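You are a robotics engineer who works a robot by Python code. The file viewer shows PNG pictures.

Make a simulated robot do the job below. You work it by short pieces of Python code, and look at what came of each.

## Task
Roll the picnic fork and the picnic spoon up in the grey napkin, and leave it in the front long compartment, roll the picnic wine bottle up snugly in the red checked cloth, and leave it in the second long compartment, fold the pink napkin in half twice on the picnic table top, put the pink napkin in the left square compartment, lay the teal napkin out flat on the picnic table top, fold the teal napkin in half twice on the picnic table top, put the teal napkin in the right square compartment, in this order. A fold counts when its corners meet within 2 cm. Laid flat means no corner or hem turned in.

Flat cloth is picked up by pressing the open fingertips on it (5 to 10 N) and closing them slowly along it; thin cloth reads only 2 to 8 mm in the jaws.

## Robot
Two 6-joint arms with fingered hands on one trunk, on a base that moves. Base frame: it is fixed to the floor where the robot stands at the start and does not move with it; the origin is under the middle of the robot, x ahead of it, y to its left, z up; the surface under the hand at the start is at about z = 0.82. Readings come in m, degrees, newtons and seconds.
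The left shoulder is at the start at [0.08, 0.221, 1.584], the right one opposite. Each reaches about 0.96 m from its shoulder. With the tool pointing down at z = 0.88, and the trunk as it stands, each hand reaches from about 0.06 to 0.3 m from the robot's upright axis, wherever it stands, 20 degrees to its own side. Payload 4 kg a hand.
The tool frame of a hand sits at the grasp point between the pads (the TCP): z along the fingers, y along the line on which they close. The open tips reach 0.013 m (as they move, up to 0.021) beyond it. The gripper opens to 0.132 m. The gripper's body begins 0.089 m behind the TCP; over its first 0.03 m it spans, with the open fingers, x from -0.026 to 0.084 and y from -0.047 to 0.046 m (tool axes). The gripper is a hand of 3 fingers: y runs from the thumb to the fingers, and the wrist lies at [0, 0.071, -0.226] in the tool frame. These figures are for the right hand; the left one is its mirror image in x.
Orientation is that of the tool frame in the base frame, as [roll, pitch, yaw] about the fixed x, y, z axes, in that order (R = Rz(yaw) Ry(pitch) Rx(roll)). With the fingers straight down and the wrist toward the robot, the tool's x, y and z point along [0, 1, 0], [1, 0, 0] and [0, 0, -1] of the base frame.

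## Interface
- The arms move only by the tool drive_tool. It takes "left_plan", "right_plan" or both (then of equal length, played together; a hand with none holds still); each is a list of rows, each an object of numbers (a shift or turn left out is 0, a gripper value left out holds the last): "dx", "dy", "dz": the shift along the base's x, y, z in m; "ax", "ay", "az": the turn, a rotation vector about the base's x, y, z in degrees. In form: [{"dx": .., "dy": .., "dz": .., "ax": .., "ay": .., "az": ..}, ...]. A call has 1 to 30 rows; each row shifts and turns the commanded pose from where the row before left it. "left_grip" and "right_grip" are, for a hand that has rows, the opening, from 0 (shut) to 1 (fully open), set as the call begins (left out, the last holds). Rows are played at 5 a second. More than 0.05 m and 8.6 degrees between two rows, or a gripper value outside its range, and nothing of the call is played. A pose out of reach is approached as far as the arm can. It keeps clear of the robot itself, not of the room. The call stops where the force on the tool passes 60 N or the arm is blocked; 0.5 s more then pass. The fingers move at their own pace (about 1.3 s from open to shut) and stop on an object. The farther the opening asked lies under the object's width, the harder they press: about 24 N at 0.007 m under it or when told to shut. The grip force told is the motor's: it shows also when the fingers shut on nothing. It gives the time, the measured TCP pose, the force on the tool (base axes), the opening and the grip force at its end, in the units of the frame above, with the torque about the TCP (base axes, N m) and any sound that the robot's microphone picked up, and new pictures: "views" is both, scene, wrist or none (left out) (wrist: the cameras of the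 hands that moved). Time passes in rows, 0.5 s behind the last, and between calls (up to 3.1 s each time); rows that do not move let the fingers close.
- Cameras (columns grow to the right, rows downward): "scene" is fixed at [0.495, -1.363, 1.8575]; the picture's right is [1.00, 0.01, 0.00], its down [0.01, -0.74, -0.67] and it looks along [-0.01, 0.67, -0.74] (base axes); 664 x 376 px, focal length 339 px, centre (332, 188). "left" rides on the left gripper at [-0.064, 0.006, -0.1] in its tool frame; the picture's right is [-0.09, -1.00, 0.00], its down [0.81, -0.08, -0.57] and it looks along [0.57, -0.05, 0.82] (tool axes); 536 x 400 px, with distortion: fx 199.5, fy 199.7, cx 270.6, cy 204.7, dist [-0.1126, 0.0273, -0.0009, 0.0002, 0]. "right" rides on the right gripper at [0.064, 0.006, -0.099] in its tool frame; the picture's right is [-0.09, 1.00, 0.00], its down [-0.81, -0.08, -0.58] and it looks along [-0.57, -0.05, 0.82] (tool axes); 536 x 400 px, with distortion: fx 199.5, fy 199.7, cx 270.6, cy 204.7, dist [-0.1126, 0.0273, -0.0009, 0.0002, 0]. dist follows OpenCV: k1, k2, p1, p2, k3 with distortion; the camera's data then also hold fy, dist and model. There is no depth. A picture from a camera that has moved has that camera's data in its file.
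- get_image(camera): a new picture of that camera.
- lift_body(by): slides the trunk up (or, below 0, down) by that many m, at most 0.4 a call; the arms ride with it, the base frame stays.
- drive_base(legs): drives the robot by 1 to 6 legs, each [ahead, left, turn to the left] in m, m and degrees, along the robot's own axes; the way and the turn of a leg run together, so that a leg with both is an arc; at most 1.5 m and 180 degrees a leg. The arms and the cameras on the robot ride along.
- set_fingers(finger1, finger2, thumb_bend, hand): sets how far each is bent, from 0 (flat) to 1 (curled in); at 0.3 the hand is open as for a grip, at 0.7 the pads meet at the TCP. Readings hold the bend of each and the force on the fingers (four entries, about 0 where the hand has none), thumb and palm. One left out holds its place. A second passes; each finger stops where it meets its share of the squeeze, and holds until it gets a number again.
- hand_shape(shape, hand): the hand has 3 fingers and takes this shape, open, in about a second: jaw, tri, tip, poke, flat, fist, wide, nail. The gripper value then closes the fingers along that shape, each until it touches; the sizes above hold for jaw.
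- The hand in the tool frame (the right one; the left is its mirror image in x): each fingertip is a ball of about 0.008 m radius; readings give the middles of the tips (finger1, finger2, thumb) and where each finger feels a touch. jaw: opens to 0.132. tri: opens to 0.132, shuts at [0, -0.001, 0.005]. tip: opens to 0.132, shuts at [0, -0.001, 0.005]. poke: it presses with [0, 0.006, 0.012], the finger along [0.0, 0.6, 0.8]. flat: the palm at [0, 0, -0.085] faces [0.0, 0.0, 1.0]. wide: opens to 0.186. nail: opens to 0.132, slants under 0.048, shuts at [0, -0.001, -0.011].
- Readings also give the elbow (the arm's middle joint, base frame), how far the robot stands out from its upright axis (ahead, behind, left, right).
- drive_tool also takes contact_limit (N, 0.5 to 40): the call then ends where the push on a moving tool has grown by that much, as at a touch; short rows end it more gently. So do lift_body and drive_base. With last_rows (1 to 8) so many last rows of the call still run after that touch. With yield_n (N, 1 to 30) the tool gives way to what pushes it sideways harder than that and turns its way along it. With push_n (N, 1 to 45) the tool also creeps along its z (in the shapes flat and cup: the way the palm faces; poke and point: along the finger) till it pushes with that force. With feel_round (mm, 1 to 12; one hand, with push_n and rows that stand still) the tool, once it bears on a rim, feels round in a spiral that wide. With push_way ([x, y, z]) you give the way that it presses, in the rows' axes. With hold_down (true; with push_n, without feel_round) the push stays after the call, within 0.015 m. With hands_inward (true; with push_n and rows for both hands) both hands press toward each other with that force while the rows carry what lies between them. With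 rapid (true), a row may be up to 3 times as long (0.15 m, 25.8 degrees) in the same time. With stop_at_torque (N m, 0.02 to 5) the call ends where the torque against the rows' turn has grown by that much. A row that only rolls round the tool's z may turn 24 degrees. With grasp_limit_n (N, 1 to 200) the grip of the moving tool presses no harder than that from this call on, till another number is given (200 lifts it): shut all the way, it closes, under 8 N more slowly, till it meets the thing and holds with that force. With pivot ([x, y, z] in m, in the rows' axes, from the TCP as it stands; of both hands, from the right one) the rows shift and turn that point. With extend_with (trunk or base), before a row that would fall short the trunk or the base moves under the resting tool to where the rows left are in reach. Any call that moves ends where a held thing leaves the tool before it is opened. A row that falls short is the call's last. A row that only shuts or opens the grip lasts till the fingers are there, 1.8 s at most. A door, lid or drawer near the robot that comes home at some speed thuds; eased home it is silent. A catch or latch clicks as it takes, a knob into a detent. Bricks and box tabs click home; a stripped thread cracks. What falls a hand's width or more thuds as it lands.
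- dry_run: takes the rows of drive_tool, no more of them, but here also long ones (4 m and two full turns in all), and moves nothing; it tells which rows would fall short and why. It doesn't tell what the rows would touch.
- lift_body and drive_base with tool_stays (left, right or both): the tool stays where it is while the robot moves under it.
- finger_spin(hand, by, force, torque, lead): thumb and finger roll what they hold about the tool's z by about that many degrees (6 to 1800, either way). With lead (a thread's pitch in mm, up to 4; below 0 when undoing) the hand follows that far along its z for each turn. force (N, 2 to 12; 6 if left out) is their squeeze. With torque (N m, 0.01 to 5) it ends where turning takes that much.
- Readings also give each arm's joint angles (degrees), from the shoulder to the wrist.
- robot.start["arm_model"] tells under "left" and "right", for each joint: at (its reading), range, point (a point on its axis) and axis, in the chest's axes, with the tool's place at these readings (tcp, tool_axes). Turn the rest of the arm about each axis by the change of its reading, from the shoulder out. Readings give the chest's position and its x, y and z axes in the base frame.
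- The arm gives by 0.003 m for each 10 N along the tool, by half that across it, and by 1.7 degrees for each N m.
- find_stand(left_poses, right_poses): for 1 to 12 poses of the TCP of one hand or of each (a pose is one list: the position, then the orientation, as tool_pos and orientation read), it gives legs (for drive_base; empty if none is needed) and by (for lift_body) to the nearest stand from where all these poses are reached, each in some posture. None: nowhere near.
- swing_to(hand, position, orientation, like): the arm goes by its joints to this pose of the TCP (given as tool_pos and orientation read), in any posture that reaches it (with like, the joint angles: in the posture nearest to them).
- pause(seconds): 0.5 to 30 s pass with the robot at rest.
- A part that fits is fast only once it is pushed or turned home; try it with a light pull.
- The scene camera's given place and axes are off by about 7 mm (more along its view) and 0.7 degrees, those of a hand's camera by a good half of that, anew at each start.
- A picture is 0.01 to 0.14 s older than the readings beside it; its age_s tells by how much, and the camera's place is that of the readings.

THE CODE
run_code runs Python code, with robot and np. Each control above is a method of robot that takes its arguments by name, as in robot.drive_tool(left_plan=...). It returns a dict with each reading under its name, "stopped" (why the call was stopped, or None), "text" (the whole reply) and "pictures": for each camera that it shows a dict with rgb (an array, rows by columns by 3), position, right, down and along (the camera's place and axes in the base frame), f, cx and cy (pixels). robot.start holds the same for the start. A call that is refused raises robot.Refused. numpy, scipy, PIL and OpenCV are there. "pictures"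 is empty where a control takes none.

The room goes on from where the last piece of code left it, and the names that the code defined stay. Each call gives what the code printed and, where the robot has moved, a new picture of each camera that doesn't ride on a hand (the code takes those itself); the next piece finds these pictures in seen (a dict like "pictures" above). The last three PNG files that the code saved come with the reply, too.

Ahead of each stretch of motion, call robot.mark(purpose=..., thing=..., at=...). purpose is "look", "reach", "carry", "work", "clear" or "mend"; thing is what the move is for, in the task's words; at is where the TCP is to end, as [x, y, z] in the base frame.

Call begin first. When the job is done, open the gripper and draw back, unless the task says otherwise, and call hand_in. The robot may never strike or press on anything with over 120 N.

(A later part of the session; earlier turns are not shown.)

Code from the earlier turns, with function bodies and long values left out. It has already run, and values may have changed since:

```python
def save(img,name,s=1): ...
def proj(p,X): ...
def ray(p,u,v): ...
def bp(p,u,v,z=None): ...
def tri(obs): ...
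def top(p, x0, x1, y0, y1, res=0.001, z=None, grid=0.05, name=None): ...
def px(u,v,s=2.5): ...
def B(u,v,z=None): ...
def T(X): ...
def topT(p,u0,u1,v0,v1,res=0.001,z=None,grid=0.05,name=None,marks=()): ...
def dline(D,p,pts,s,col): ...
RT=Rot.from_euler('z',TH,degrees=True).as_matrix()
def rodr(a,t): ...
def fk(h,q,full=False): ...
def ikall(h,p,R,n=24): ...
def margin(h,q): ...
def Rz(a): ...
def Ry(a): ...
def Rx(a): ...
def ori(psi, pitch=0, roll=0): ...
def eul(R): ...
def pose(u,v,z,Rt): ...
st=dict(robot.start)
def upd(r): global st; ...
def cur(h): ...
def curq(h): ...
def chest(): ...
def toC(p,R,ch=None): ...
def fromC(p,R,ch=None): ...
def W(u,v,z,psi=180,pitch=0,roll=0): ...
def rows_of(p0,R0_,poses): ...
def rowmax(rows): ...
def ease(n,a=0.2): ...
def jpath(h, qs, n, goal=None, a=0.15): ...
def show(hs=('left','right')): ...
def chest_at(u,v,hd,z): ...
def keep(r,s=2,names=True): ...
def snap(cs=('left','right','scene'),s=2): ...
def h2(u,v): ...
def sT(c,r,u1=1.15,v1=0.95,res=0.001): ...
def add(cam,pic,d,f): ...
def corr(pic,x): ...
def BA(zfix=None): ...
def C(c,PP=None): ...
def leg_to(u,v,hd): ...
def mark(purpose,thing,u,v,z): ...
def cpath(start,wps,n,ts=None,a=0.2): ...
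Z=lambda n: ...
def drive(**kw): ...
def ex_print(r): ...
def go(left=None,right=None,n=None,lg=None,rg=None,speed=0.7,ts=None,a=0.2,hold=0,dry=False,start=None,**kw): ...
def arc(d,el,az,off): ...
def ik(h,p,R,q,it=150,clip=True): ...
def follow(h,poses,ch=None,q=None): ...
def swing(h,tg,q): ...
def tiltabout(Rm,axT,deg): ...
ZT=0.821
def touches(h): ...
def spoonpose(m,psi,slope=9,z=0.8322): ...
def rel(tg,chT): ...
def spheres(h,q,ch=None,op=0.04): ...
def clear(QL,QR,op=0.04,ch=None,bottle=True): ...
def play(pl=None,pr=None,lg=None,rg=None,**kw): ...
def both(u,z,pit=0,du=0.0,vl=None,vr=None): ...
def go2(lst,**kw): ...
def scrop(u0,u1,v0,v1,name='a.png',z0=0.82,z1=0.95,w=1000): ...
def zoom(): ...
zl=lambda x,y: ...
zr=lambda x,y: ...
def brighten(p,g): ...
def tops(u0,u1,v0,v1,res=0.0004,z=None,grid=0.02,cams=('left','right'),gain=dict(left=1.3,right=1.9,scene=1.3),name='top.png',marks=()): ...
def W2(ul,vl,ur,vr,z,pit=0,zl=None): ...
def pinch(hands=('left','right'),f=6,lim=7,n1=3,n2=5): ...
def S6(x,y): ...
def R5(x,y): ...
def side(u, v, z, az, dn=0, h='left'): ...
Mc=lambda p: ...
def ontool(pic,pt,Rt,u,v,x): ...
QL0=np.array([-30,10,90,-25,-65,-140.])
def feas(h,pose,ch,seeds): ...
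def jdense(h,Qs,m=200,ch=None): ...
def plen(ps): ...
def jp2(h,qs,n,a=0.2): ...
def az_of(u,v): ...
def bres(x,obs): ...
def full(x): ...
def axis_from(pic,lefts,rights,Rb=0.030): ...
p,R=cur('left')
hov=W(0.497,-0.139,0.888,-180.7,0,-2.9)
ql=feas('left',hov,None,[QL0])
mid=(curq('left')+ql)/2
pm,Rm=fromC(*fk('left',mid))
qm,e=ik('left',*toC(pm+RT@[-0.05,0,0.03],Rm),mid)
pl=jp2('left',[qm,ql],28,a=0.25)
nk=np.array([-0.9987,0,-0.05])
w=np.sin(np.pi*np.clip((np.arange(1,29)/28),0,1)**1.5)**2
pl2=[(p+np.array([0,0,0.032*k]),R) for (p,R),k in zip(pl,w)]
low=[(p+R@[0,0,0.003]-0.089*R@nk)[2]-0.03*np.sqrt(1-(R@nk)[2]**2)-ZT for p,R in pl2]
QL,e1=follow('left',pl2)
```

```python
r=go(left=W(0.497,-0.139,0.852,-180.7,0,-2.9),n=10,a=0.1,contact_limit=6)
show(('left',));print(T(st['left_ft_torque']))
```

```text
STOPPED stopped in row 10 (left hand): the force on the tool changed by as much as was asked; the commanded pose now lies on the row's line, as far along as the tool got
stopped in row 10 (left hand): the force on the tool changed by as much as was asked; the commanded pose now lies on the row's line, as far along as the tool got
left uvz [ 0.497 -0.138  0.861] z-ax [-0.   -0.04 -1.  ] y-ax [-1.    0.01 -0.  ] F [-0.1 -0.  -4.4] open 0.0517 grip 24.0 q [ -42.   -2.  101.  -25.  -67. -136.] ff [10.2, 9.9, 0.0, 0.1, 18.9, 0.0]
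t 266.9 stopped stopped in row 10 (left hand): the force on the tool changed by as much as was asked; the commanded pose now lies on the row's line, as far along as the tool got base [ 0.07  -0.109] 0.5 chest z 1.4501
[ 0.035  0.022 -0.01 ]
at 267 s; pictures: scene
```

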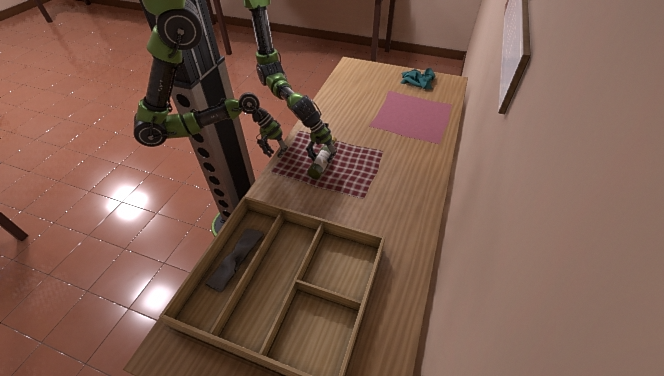

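```python
drive(left_plan=[dict(dz=-0.0012)])
print(st['left_force'])
mark('clear','picnic wine bottle',0.497,-0.138,0.915)
p,R=cur('left')
play([(p,R)]*2+cpath((p,R),[W(0.495,-0.132,0.915,-180.7,0,-1)],5),lg=0.64)
mark('reach','red checked cloth',0.33,-0.013,0.836)
go(left=[W(0.42,-0.07,0.918,-180),W(0.333,-0.013,0.865,-180)],right=[W(0.333,-0.22,0.90,180),W(0.328,-0.203,0.865,180)],lg=0.16,n=10)
show();snap();tops(0.27,0.57,-0.29,0.08,res=0.0005)
scrop(0.28,0.75,-0.3,0.08,z1=0.95)
```

```text
[-1.7, 0.2, -4.0]
left uvz [ 0.332 -0.013  0.865] z-ax [ 0.  0. -1.] y-ax [-1.   -0.01 -0.  ] F [-0.5  1.   0.5] open 0.0206 grip 0.2 q [ -49.  -33.  125.  -32.  -67. -125.] ff [0.0, 0.1, 0.0, 0.1, 0.1, 0.0]
right uvz [ 0.329 -0.204  0.866] z-ax [ 0. -0. -1.] y-ax [-1.    0.01 -0.  ] F [-0.1 -0.3 -1.1] open 0.0213 grip 0.1 q [ -49.  -34.  126.  -32.  -67. -124.] ff [0.0, 0.1, 0.0, 0.0, 0.0, 0.0]
t 273.6 stopped None base [ 0.07  -0.109] 0.5 chest z 1.45
at 274 s; pictures: scene, right.png, top.png, a.png
```

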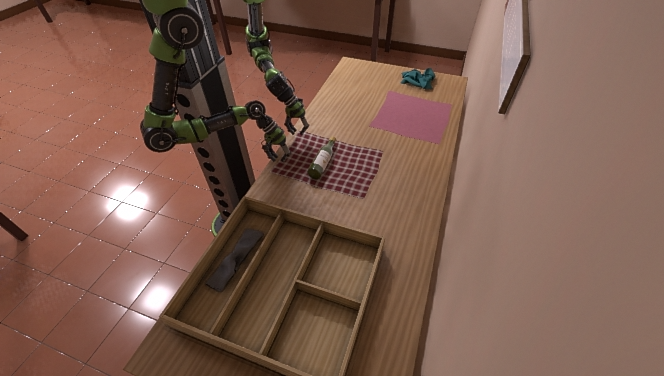

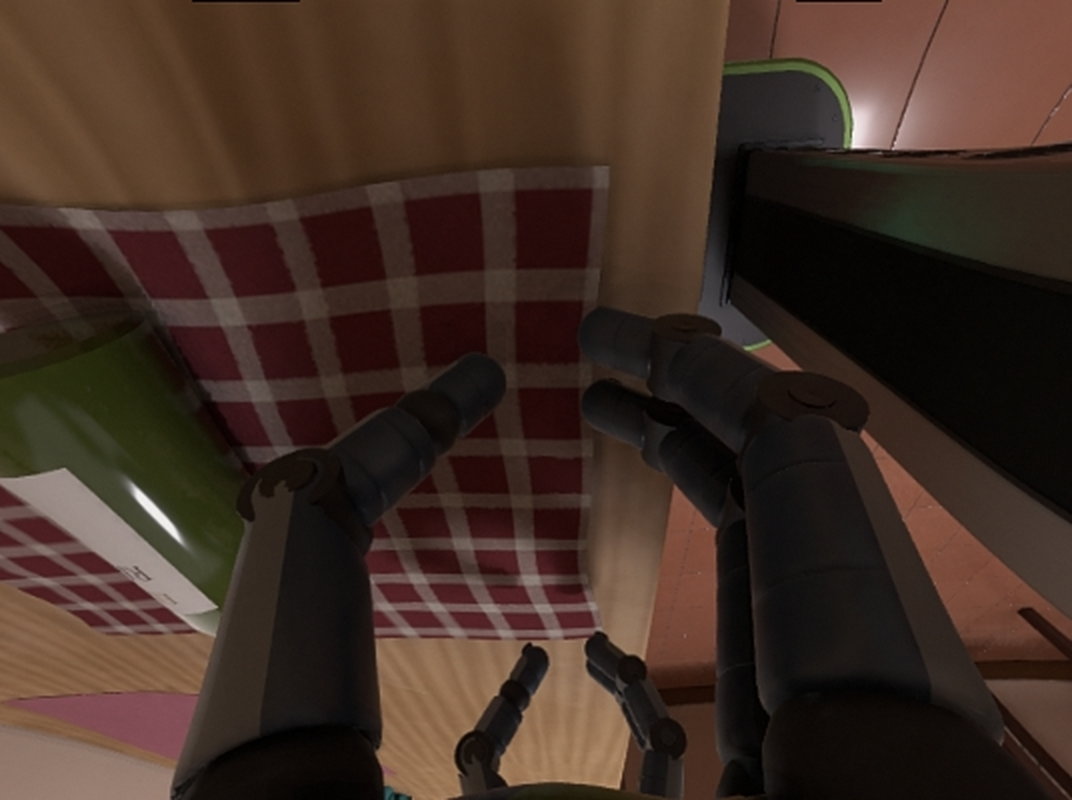

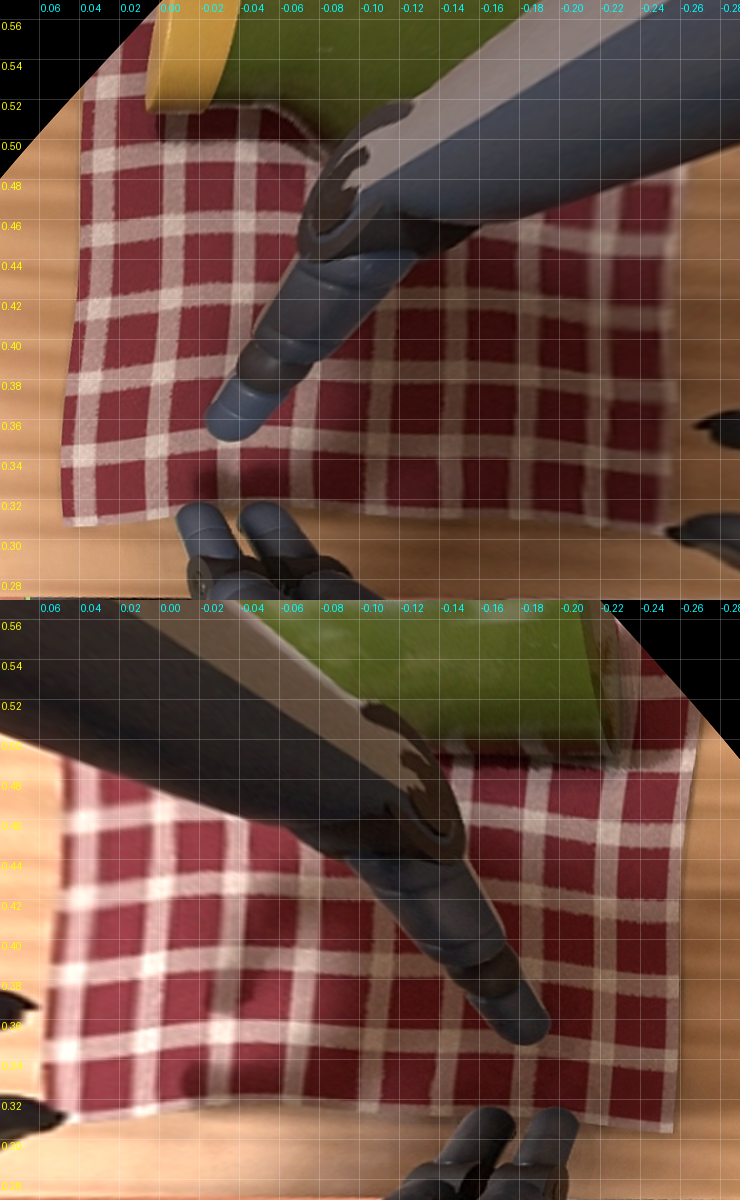

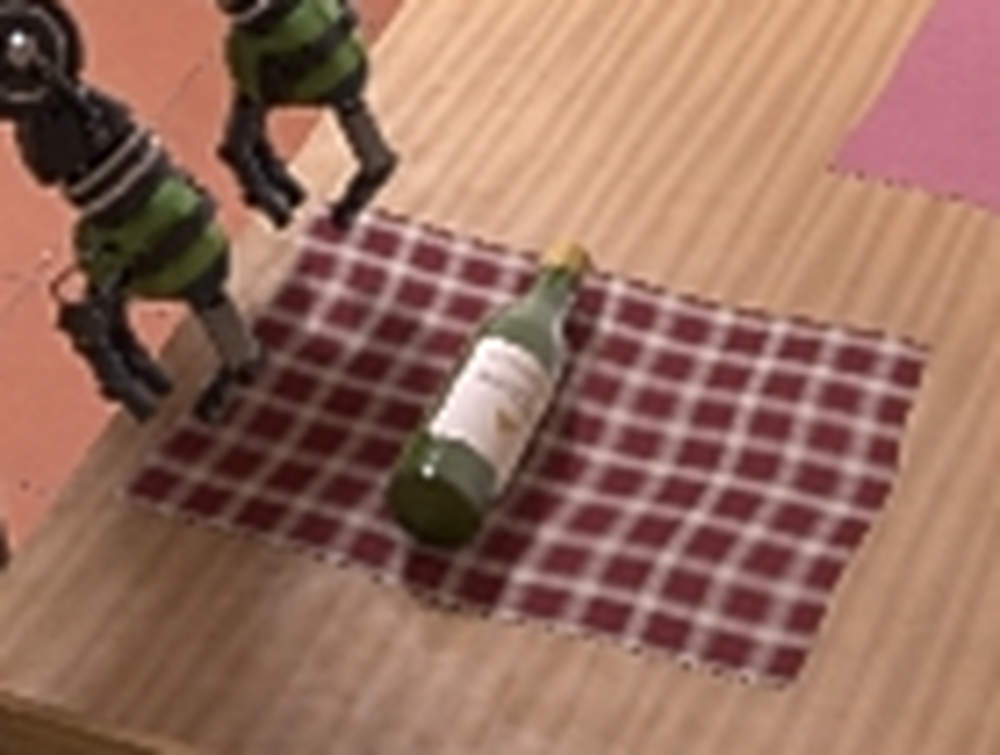

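```python
go2([W2(0.336,-0.013,0.331,-0.204,0.8365)],n=5)
drive(left_plan=Z(3),right_plan=Z(3),push_n=6)
print('pressed',[(T(cur(h)[0]).round(4),st[h+'_force'][2]) for h in('left','right')])
d=RT@np.array([0.0025,0,0]);rows=[dict(dx=float(d[0]),dy=float(d[1]))]*4+Z(2)
drive(left_plan=rows,right_plan=rows,left_grip=0,right_grip=0,push_n=6,grasp_limit_n=7)
show();snap();zoom()
```

```text
pressed [(array([ 0.335, -0.014,  0.836]), 5.4), (array([ 0.331, -0.203,  0.836]), 8.5)]
left uvz [ 0.346 -0.014  0.835] z-ax [ 0. -0. -1.] y-ax [-1.    0.01 -0.  ] F [-0.3 -0.5  7.9] open 0.0002 grip 7.2 q [ -46.  -31.  119.  -31.  -61. -126.] ff [0.0, 0.0, 0.0, 0.0, 0.1, 0.1]
right uvz [ 0.342 -0.203  0.835] z-ax [ 0.01 -0.   -1.  ] y-ax [-1.   -0.   -0.01] F [ 0.  -0.3  6.7] open 0.0 grip 7.2 q [ -46.  -32.  120.  -32.  -61. -125.] ff [0.1, 0.1, 0.0, 0.0, 0.0, 0.0]
t 278.2 stopped None base [ 0.07  -0.109] 0.5 chest z 1.4502
at 278 s; pictures: scene, right.png, left.png
```

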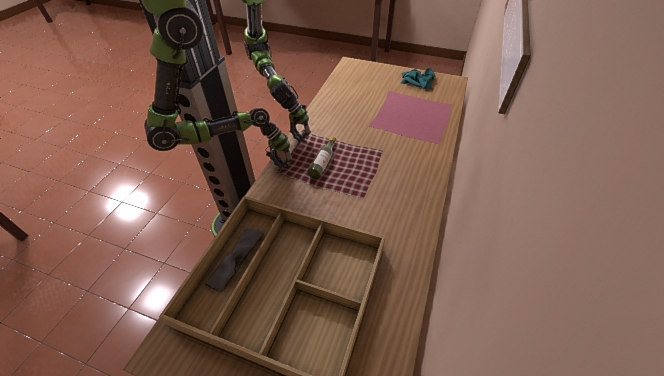

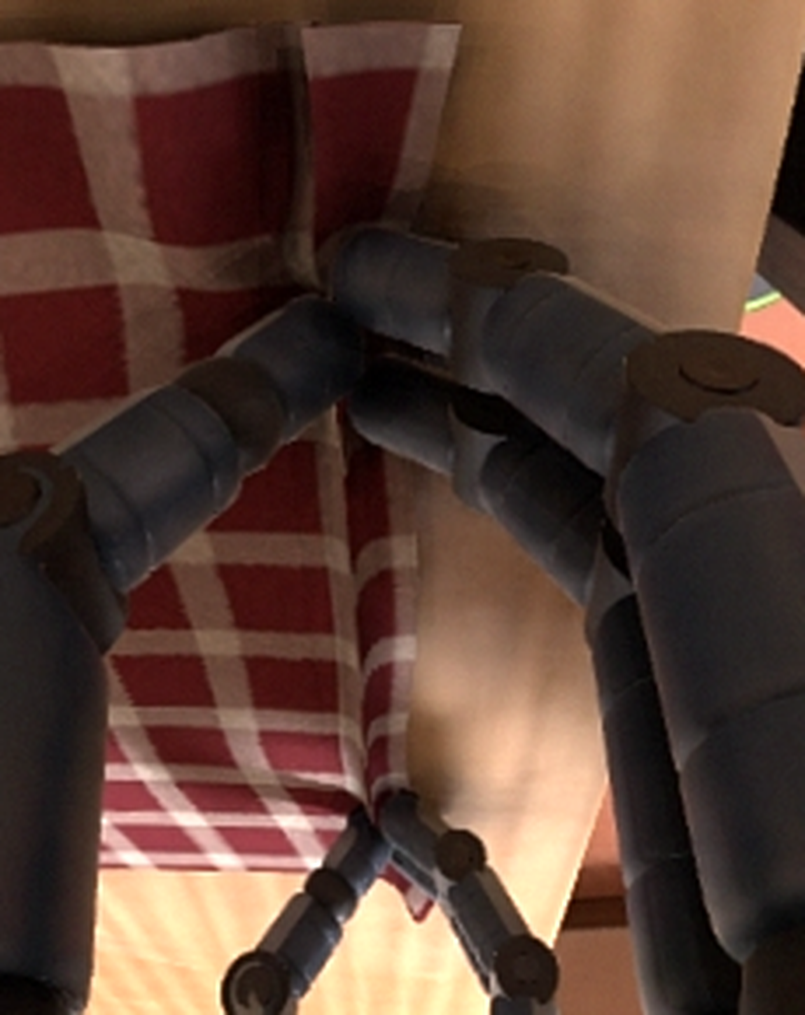

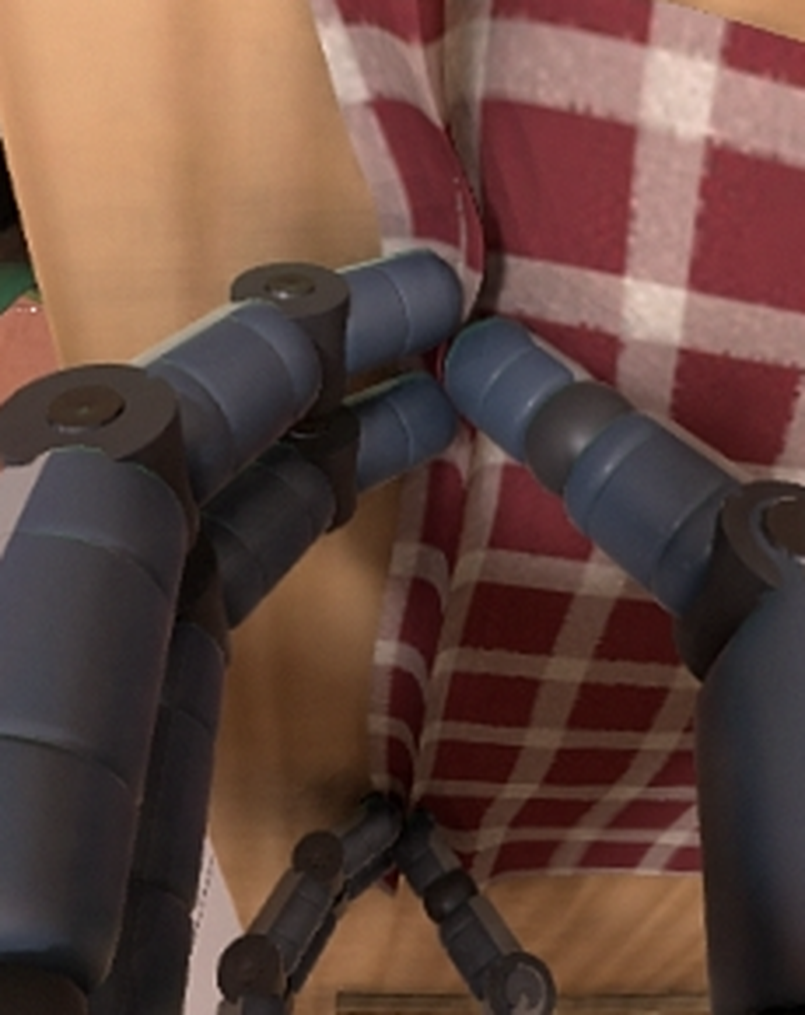

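```python
ub=0.497;zc=0.854;Rb=0.032
def inv(th,L):
    t=np.radians(th);s=L-Rb*t
    return ub-Rb*np.sin(t)-s*np.cos(t),zc-Rb*np.cos(t)+s*np.sin(t)+0.005
wl=[]
for th,L,pit in[(14,0.152,0),(30,0.151,0),(50,0.150,0),(75,0.149,-2),(100,0.149,-5),(130,0.150,-10),(160,0.152,-15),(182,0.155,-18),(200,0.157,-20)]:
    u,z=inv(th,L);k=1-min(th/100,1);print(th,round(u,3),round(z,3))
    wl.append(W2(u+0.002*k+0.001,-0.0155,u-0.002*k-0.001,-0.2015,z,pit))
mark('work','red checked cloth',0.55,-0.108,0.874)
go2(wl,n=24,lg=0,rg=0,grasp_limit_n=14,a=0.15);show();snap();scrop(0.28,0.75,-0.3,0.08,z1=0.95)
```

```text
14 0.349 0.863
30 0.365 0.898
50 0.394 0.932
75 0.438 0.954
100 0.482 0.956
130 0.522 0.939
160 0.545 0.91
182 0.551 0.889
200 0.551 0.874
left uvz [ 0.553 -0.014  0.872] z-ax [-0.34  0.   -0.94] y-ax [-0.94  0.    0.34] F [-0.5 -1.6  0.5] open 0.0002 grip 14.4 q [ -18.    8.   93.   -6.  -81. -163.] ff [0.0, 0.1, 0.0, 0.0, 0.0, 0.0]
right uvz [ 0.549 -0.202  0.871] z-ax [-0.35  0.01 -0.94] y-ax [-0.94 -0.01  0.35] F [-0.2  0.9 -0.9] open 0.0 grip 14.3 q [ -16.    7.   94.   -5.  -82. -163.] ff [0.0, 0.1, 0.0, 0.0, 0.1, 0.1]
t 284.3 stopped None base [ 0.07  -0.109] 0.5 chest z 1.4502
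at 284 s; pictures: scene, left.png, right.png, a.png
```

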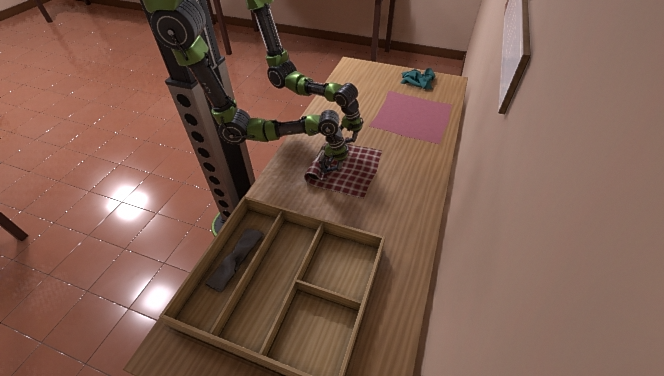

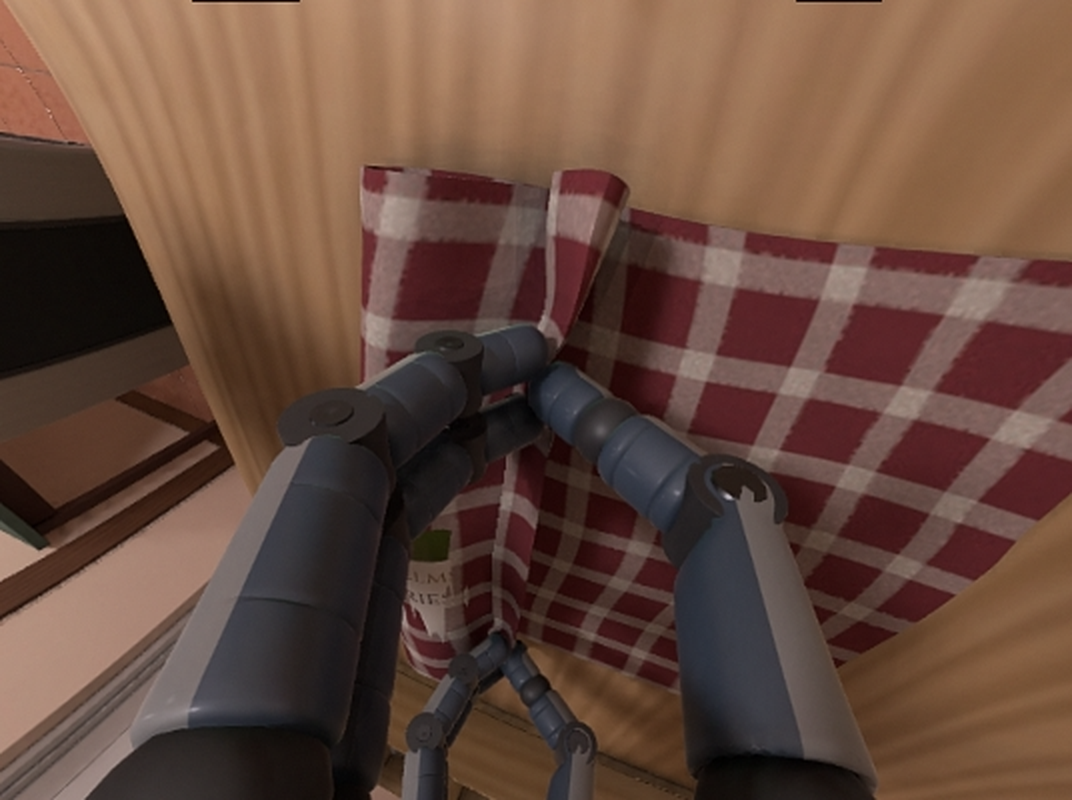

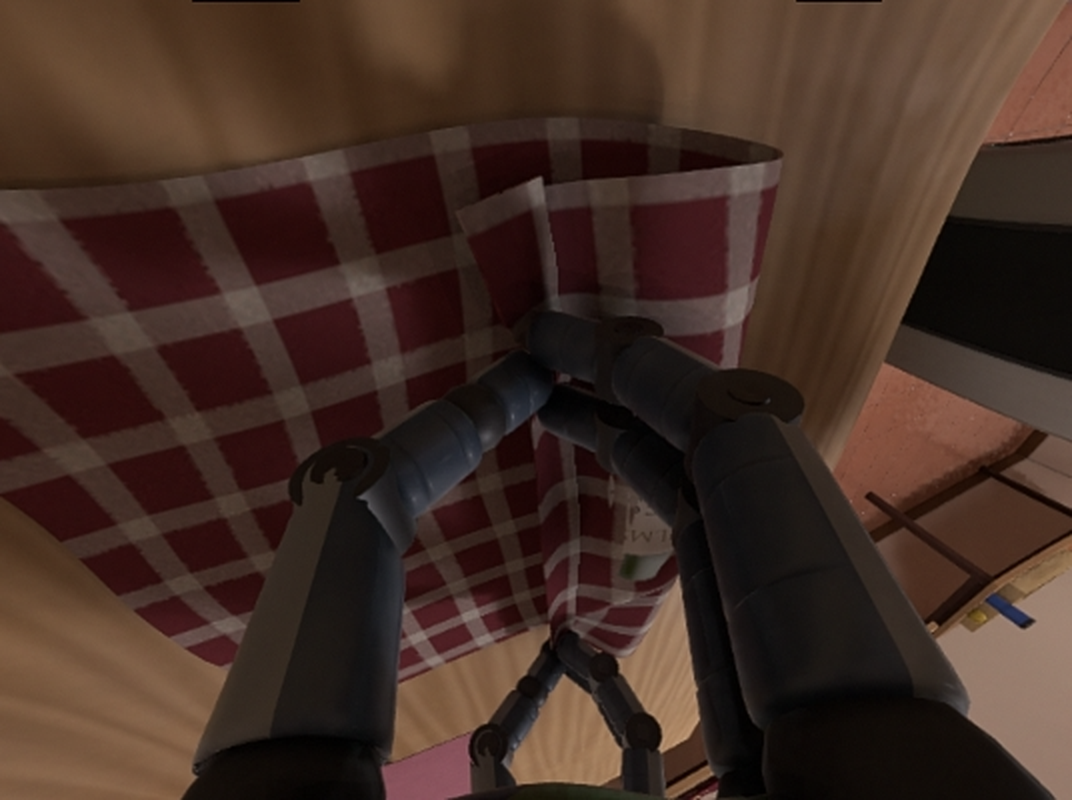

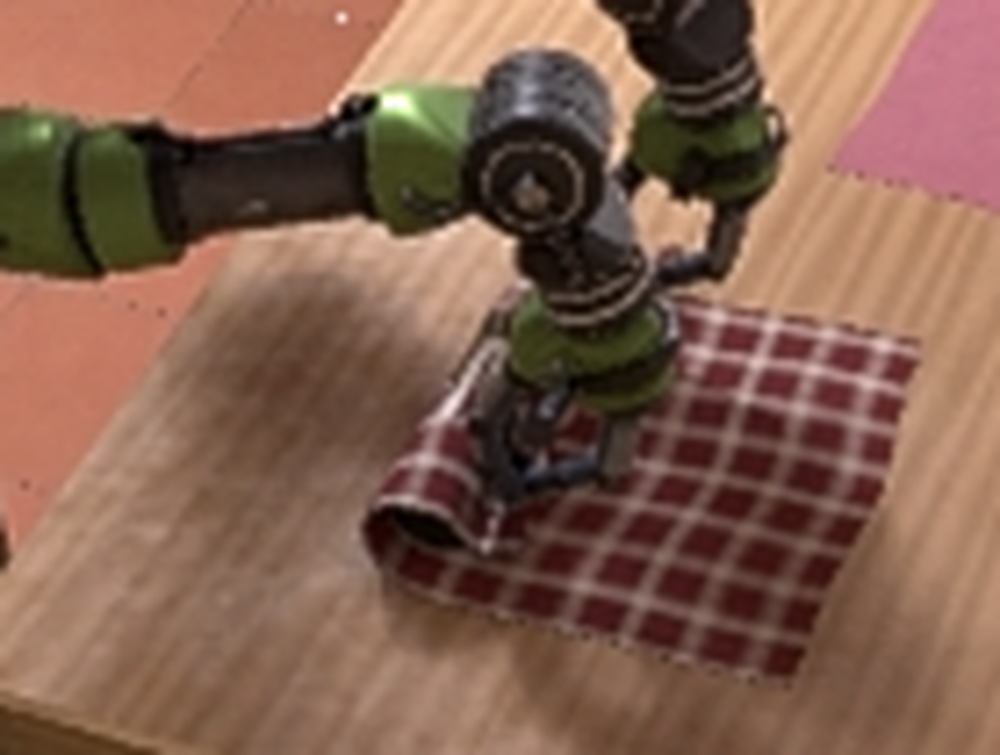

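```python
zoom()
L=C('left');Rr=C('right')
X,e=tri([(L,*h2(449,560)),(Rr,*h2(622,555))]);print(T(X).round(3),e)
for nm,a in[('L back',(362,250)),('L back2',(400,640))]:
    d=T(ray(L,*h2(*a)));o=T(L['position']);# tangent plane -> axis u at height zc
    n=np.array([d[2],-d[0]]);n/=np.linalg.norm(n);n*=np.sign(n[0]);print(nm,o[0]+(0.032-n[1]*(0.854-o[2]))/n[0])
for nm,a in[('R back',(752,290)),('R back2',(672,590))]:
    d=T(ray(Rr,*h2(*a)));o=T(Rr['position']);n=np.array([d[2],-d[0]]);n/=np.linalg.norm(n);n*=np.sign(n[0]);print(nm,o[0]+(0.032-n[1]*(0.854-o[2]))/n[0])
```

```text
[ 0.521 -0.107  0.876] [np.float64(0.0005856294579997473), np.float64(0.0005856294579998164)]
L back 0.5227736385959578
L back2 0.49852193660585314
R back 0.5025126278263391
R back2 0.5106969653347231
at 284 s; pictures: right.png, left.png
```

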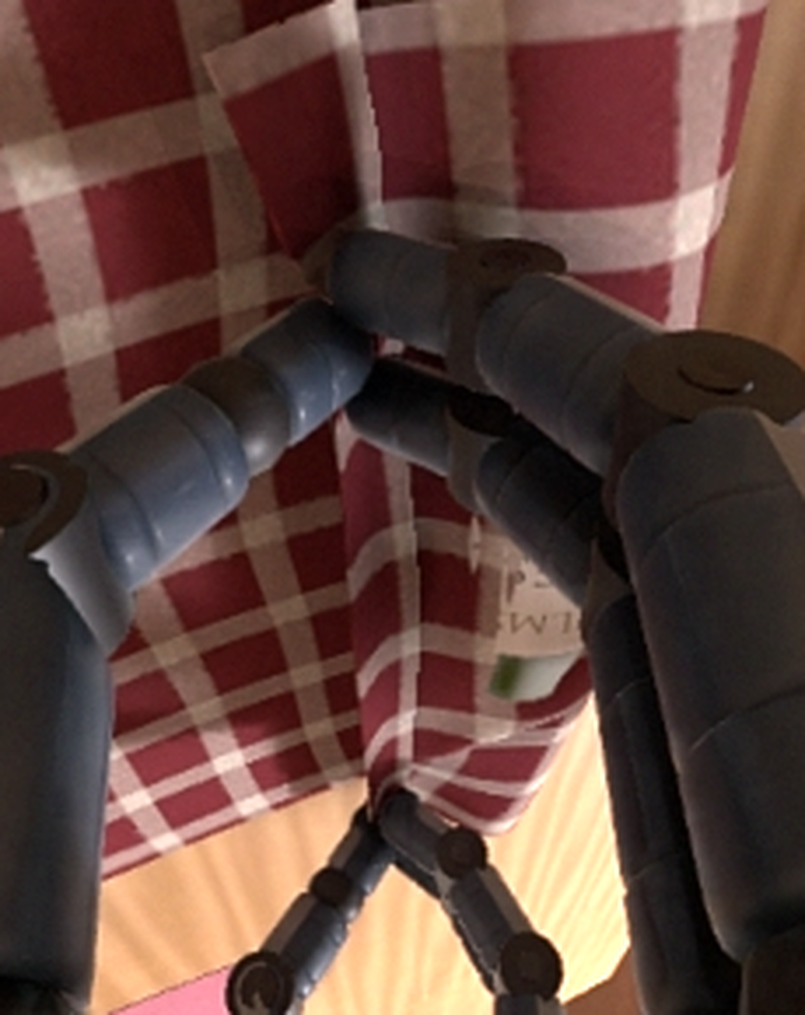

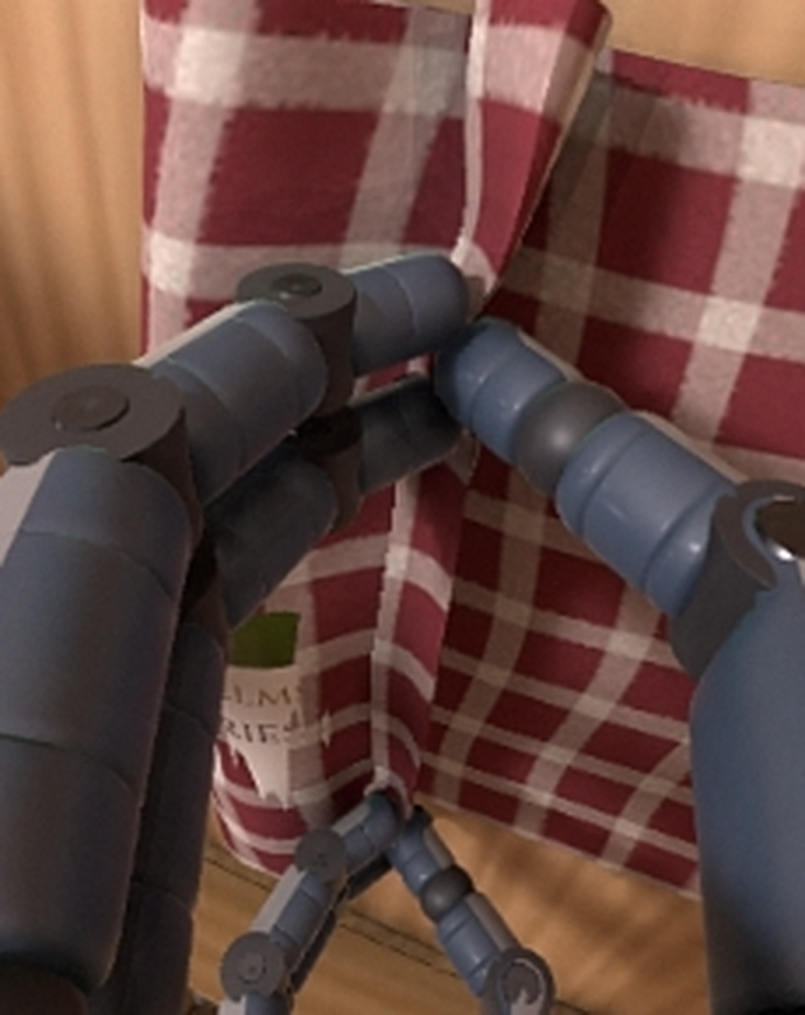

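```python
mark('clear','red checked cloth',0.57,-0.108,0.93)
go2([W2(0.561,-0.014,0.558,-0.202,0.874,-20),W2(0.570,-0.014,0.567,-0.204,0.89,-17),W2(0.56,-0.014,0.557,-0.215,0.94,-5)],n=8,ts=[0,1.2,2,3.5],lg=0.14,rg=0.14,a=0.2)
show();snap();scrop(0.35,0.75,-0.3,0.08,z1=0.95)
```

```text
left uvz [ 0.559 -0.016  0.94 ] z-ax [-0.09 -0.   -1.  ] y-ax [-1.   -0.    0.09] F [-0.3 -0.  -0.1] open 0.0193 grip 0.1 q [ -20.    2.  110.  -11.  -79. -161.] ff [0.1, 0.0, 0.0, 0.0, 0.1, 0.0]
right uvz [ 0.556 -0.216  0.939] z-ax [-0.09 -0.   -1.  ] y-ax [-1.    0.01  0.09] F [ 0.9  0.2 -0.1] open 0.0178 grip 0.0 q [ -17.    0.  112.  -10.  -79. -163.] ff [0.0, 0.1, 0.0, 0.0, 0.1, 0.1]
t 286.7 stopped None base [ 0.07  -0.109] 0.5 chest z 1.4502
at 287 s; pictures: scene, left.png, right.png, a.png
```

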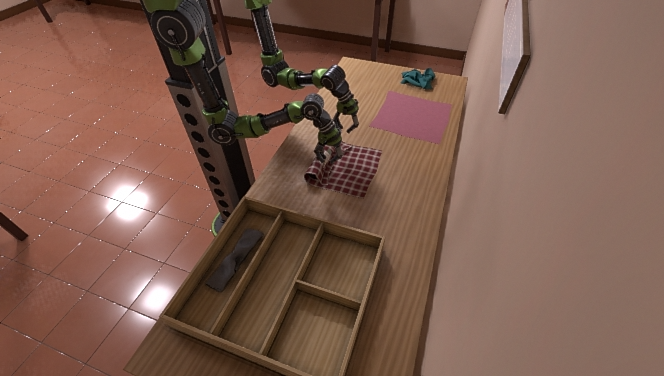

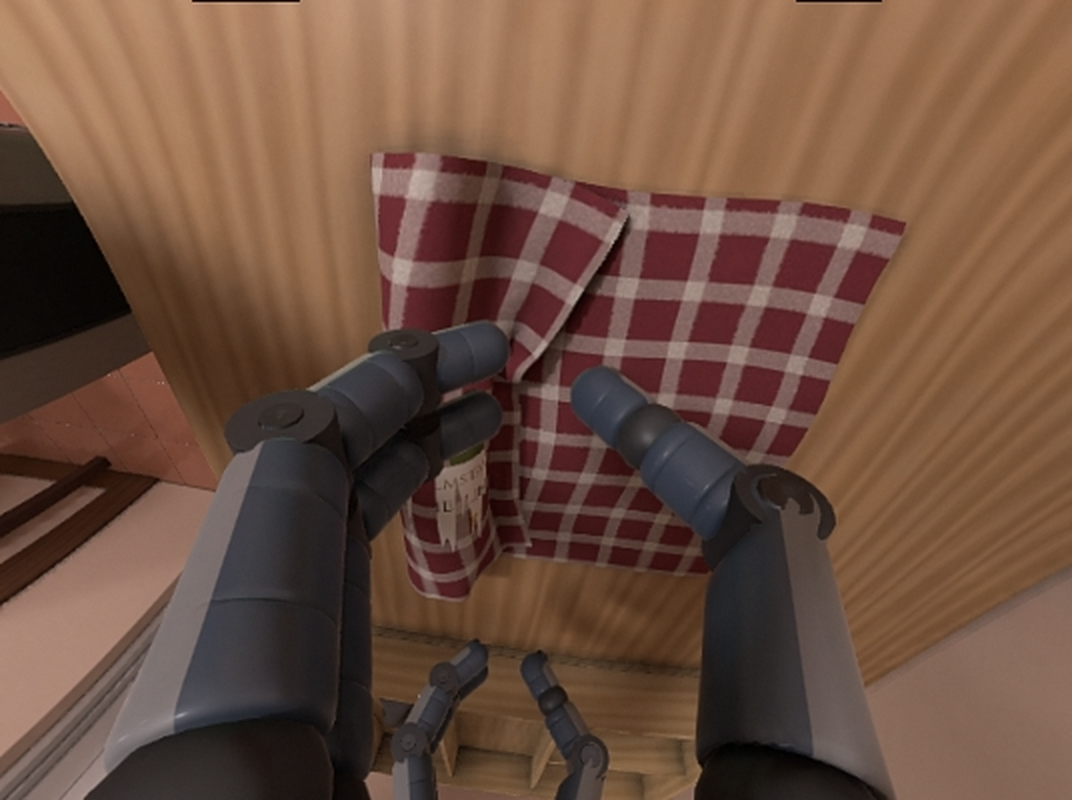

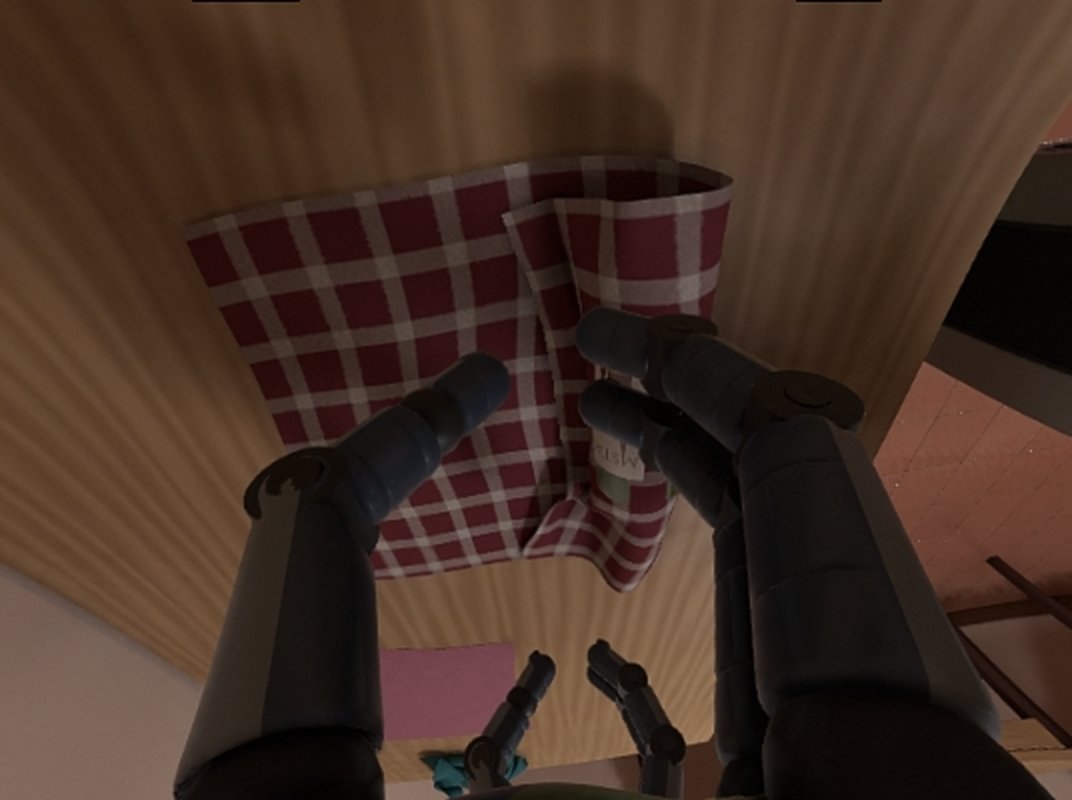

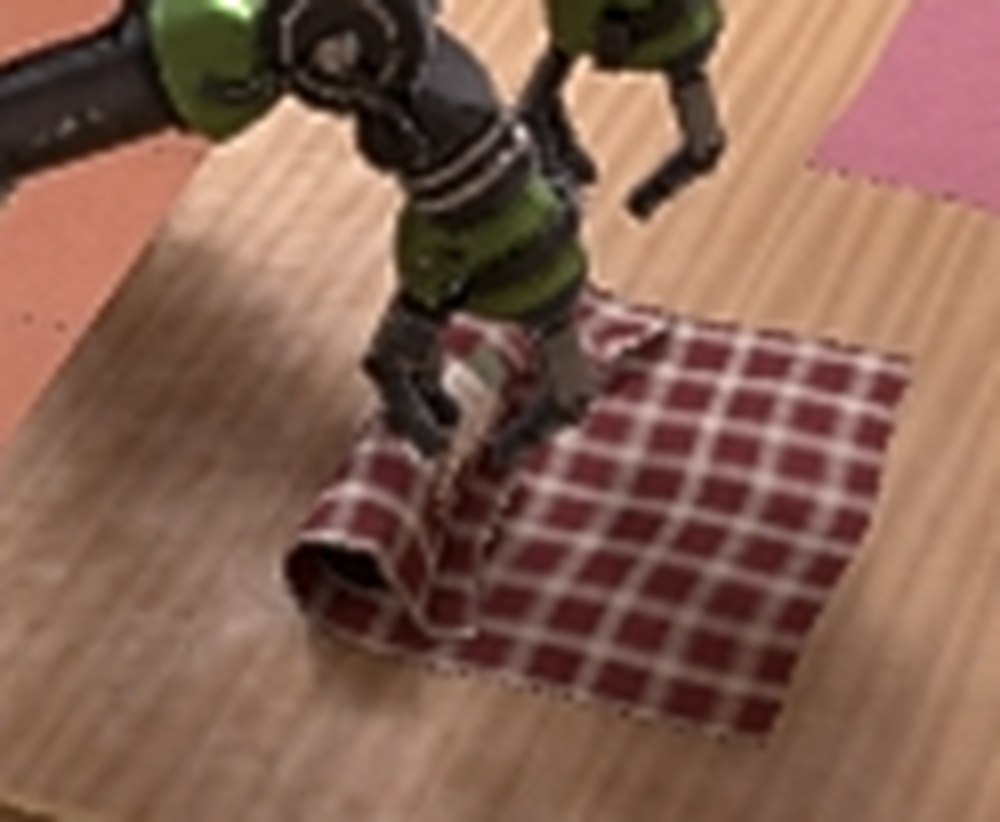

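```python
FP=np.array([[0.008,0.005],[0.027,-0.009],[0.042,-0.043],[0.033,-0.1]])
def offcurve(rho,a0,a1):
    # centre of the roll in tool (y,z); normals from angle a0 to a1 (from +z toward +y)
    segn=[np.degrees(np.arctan2(-(b-a)[1],(b-a)[0])) for a,b in zip(FP,FP[1:])];pts=[];lo=a0
    for i in range(3):
        hi=min(segn[i],a1)
        if hi>=lo:
            for a in np.radians(np.linspace(lo,hi,12)):pts.append(FP[i]+rho*np.array([np.sin(a),np.cos(a)]))
        lo=max(lo,segn[i])
        if lo>a1:break
    pts=np.array(pts);s=np.r_[0,np.cumsum(np.linalg.norm(np.diff(pts,axis=0),axis=1))];return pts,s
def stroke(ub,vv,Rr_,d,pit=60,n=20,a0=35,psi=-180):
    pts,s=offcurve(Rr_+0.009,a0,pit+30);p=np.radians(pit);out=[]
    for k in np.r_[0,ease(n,0.2)]*d:
        y,z=np.interp(k,s,pts[:,0]),np.interp(k,s,pts[:,1])
        out.append(W(ub+k+y*np.cos(p)-z*np.sin(p),vv,0.822+Rr_+y*np.sin(p)+z*np.cos(p),psi,pit))
    return out
sk=stroke(0.501,-0.155,0.032,0.09);print(np.array([T(p) for p,R in sk])[::2].round(4))
s0=(sk[0][0]+[0,0,0.005],sk[0][1])
n=14
pl=cpath(cur('left'),[W(0.50,-0.09,0.945,-180,35),s0],n);pr_=cpath(cur('right'),[W(0.50,-0.33,0.98,168),W(0.45,-0.37,1.0,160)],n)
QL,e1=follow('left',pl+sk);QR,e2=follow('right',pr_);print(e1,e2,QL[::3].round(),QR[-1].round(),rowmax(rows_of(*cur('left'),pl)))
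clear(QL,list(QR)+[QR[-1]]*len(sk),op=0.02,bottle=False);
sk3=stroke(0.68,-0.155,0.034,0.09);print(follow('left',sk3,q=QL[-1])[0][-1].round())
```

```text
[[ 0.483 -0.155  0.901]
 [ 0.491 -0.155  0.902]
 [ 0.509 -0.155  0.906]
 [ 0.529 -0.155  0.91 ]
 [ 0.55  -0.155  0.913]
 [ 0.571 -0.155  0.914]
 [ 0.592 -0.155  0.913]
 [ 0.613 -0.155  0.911]
 [ 0.634 -0.155  0.91 ]
 [ 0.652 -0.155  0.909]
 [ 0.66  -0.155  0.908]]
9.44167256142016e-05 5.9949351929874916e-05 [[ -21.    1.  112.  -12.  -78. -160.]
 [ -31.  -10.  119.  -26.  -65. -148.]
 [ -45.  -17.  119.  -52.  -56. -124.]
 [ -59.  -18.  110.  -82.  -59.  -96.]
 [ -69.  -12.   91. -103.  -71.  -75.]
 [ -69.  -11.   87. -106.  -72.  -71.]
 [ -65.  -10.   86. -107.  -68.  -71.]
 [ -60.   -8.   86. -108.  -63.  -71.]
 [ -55.   -5.   84. -109.  -59.  -70.]
 [ -51.   -2.   80. -112.  -55.  -67.]
 [ -47.    1.   76. -114.  -52.  -65.]
 [ -45.    4.   73. -116.  -50.  -63.]] [   5.  -18.  139.  -10.  -82. -167.] (np.float64(0.01896295619053536), np.float64(5.4207328875983505))
min hand-hand 0.086 bottle 9.000 table L 0.045 R 0.108
[ -31.   42.   12. -142.  -54.  -30.]
at 287 s; pictures: none, as the robot has not moved
```

```python
pr_=cpath(cur('right'),[W(0.50,-0.33,0.98,165),W(0.45,-0.37,1.0,152)],n)
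mark('work','picnic wine bottle',0.66,-0.155,0.908)
play(pl,pr_,lg=0,grasp_limit_n=14)
r=drive(left_plan=[dict(dz=-0.002)]*7,contact_limit=2.5)
show(('left',));touches('left');snap(('left','scene'));scrop(0.35,0.75,-0.3,0.08,z1=0.95)
```

```text
left uvz [ 0.483 -0.156  0.892] z-ax [ 0.87 -0.   -0.5 ] y-ax [-0.5   0.   -0.87] F [-0.4  0.1  0.2] open 0.0 grip 14.3 q [ -70.  -10.   84. -106.  -73.  -69.] ff [0.0, 0.1, 0.1, 0.0, 0.0, 0.0]
t 292.2 stopped None base [ 0.07  -0.109] 0.5 chest z 1.4501
left tips [[-0.0123, 0.0035, 0.0041], [0.0121, 0.003, 0.004], [-0.0011, -0.0019, 0.0022]] touch None
at 292 s; pictures: scene, left.png, a.png
```

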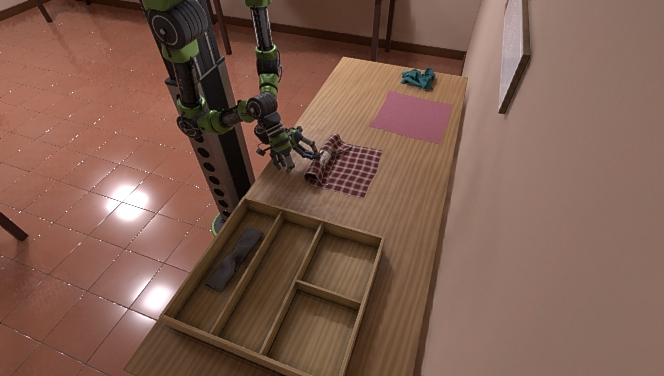

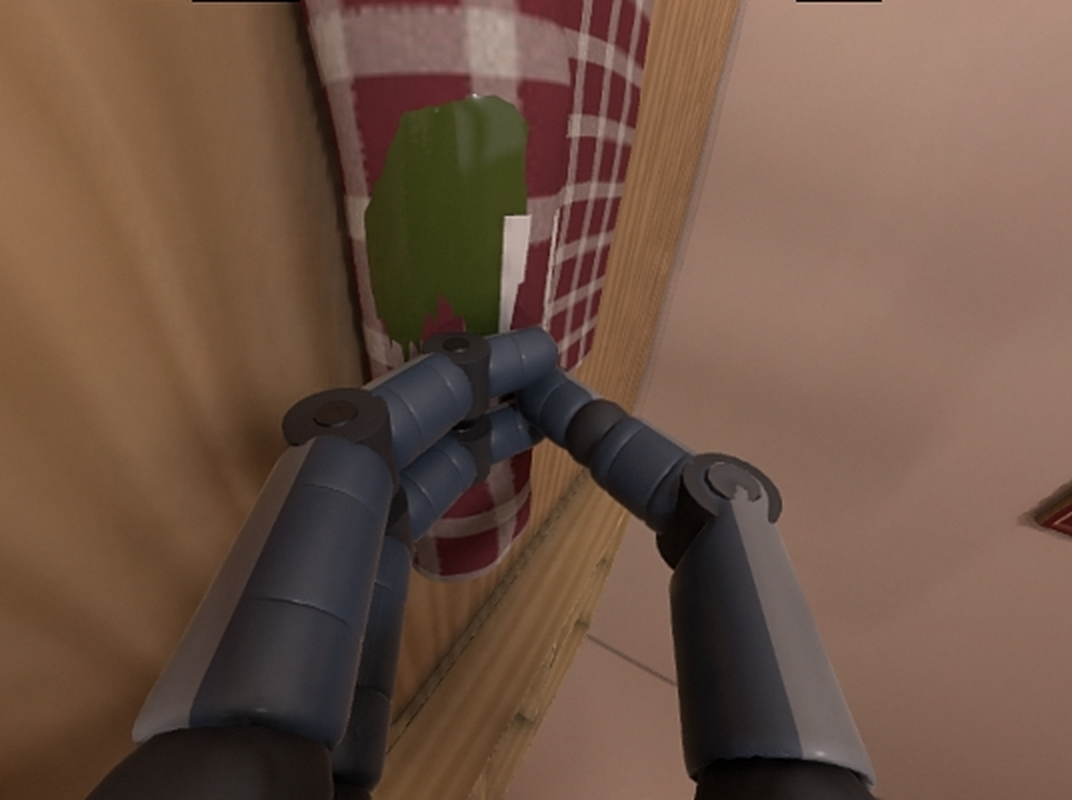

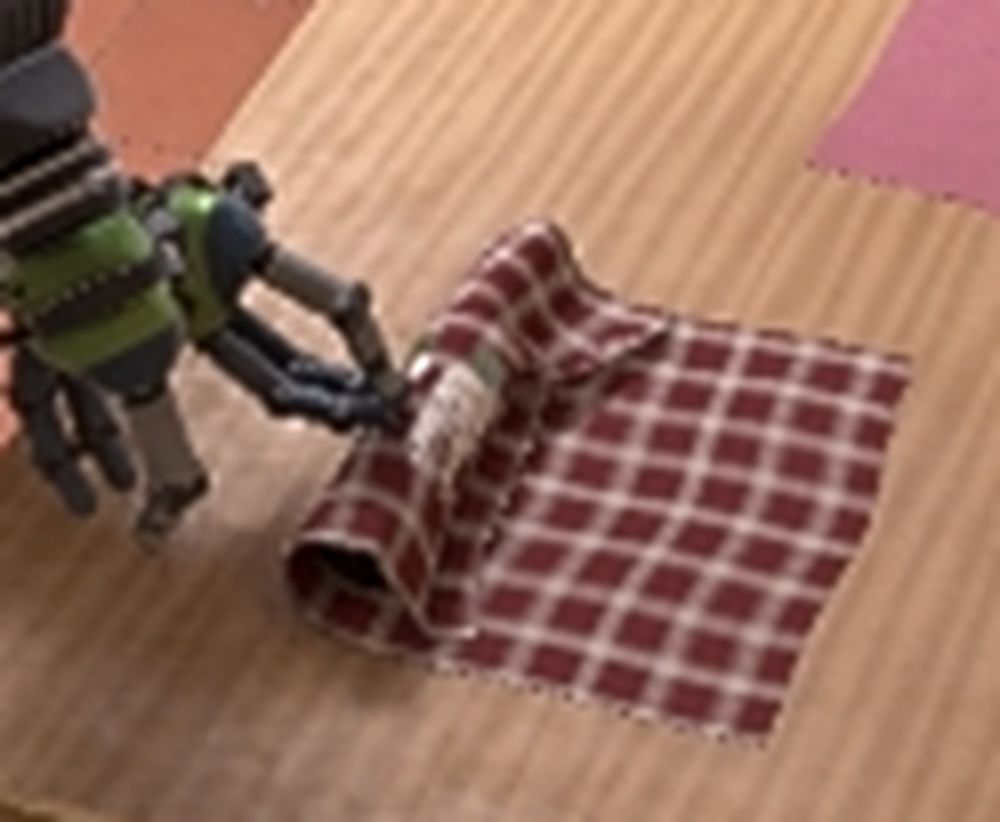

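```python
r=drive(left_plan=[dict(dz=-0.002)]*5,contact_limit=2.5)
show(('left',));touches('left');snap(('left','scene','right'));scrop(0.35,0.75,-0.3,0.08,z1=0.95)
```

```text
STOPPED stopped in row 3 (left hand): the force on the tool changed by as much as was asked; the commanded pose now lies on the row's line, as far along as the tool got
stopped in row 3 (left hand): the force on the tool changed by as much as was asked; the commanded pose now lies on the row's line, as far along as the tool got
left uvz [ 0.484 -0.154  0.89 ] z-ax [ 0.87 -0.   -0.5 ] y-ax [-0.5  -0.   -0.87] F [-0.8  0.8  0.6] open 0.0 grip 14.2 q [ -69.  -10.   84. -107.  -73.  -69.] ff [0.1, 0.0, 0.0, 0.1, 0.0, 0.0]
t 293.3 stopped stopped in row 3 (left hand): the force on the tool changed by as much as was asked; the commanded pose now lies on the row's line, as far along as the tool got base [ 0.07  -0.109] 0.5 chest z 1.45
left tips [[-0.0116, 0.0034, 0.0045], [0.0122, 0.002, 0.0039], [-0.0011, -0.0019, 0.0022]] touch None
at 293 s; pictures: scene, left.png, right.png, a.png
```

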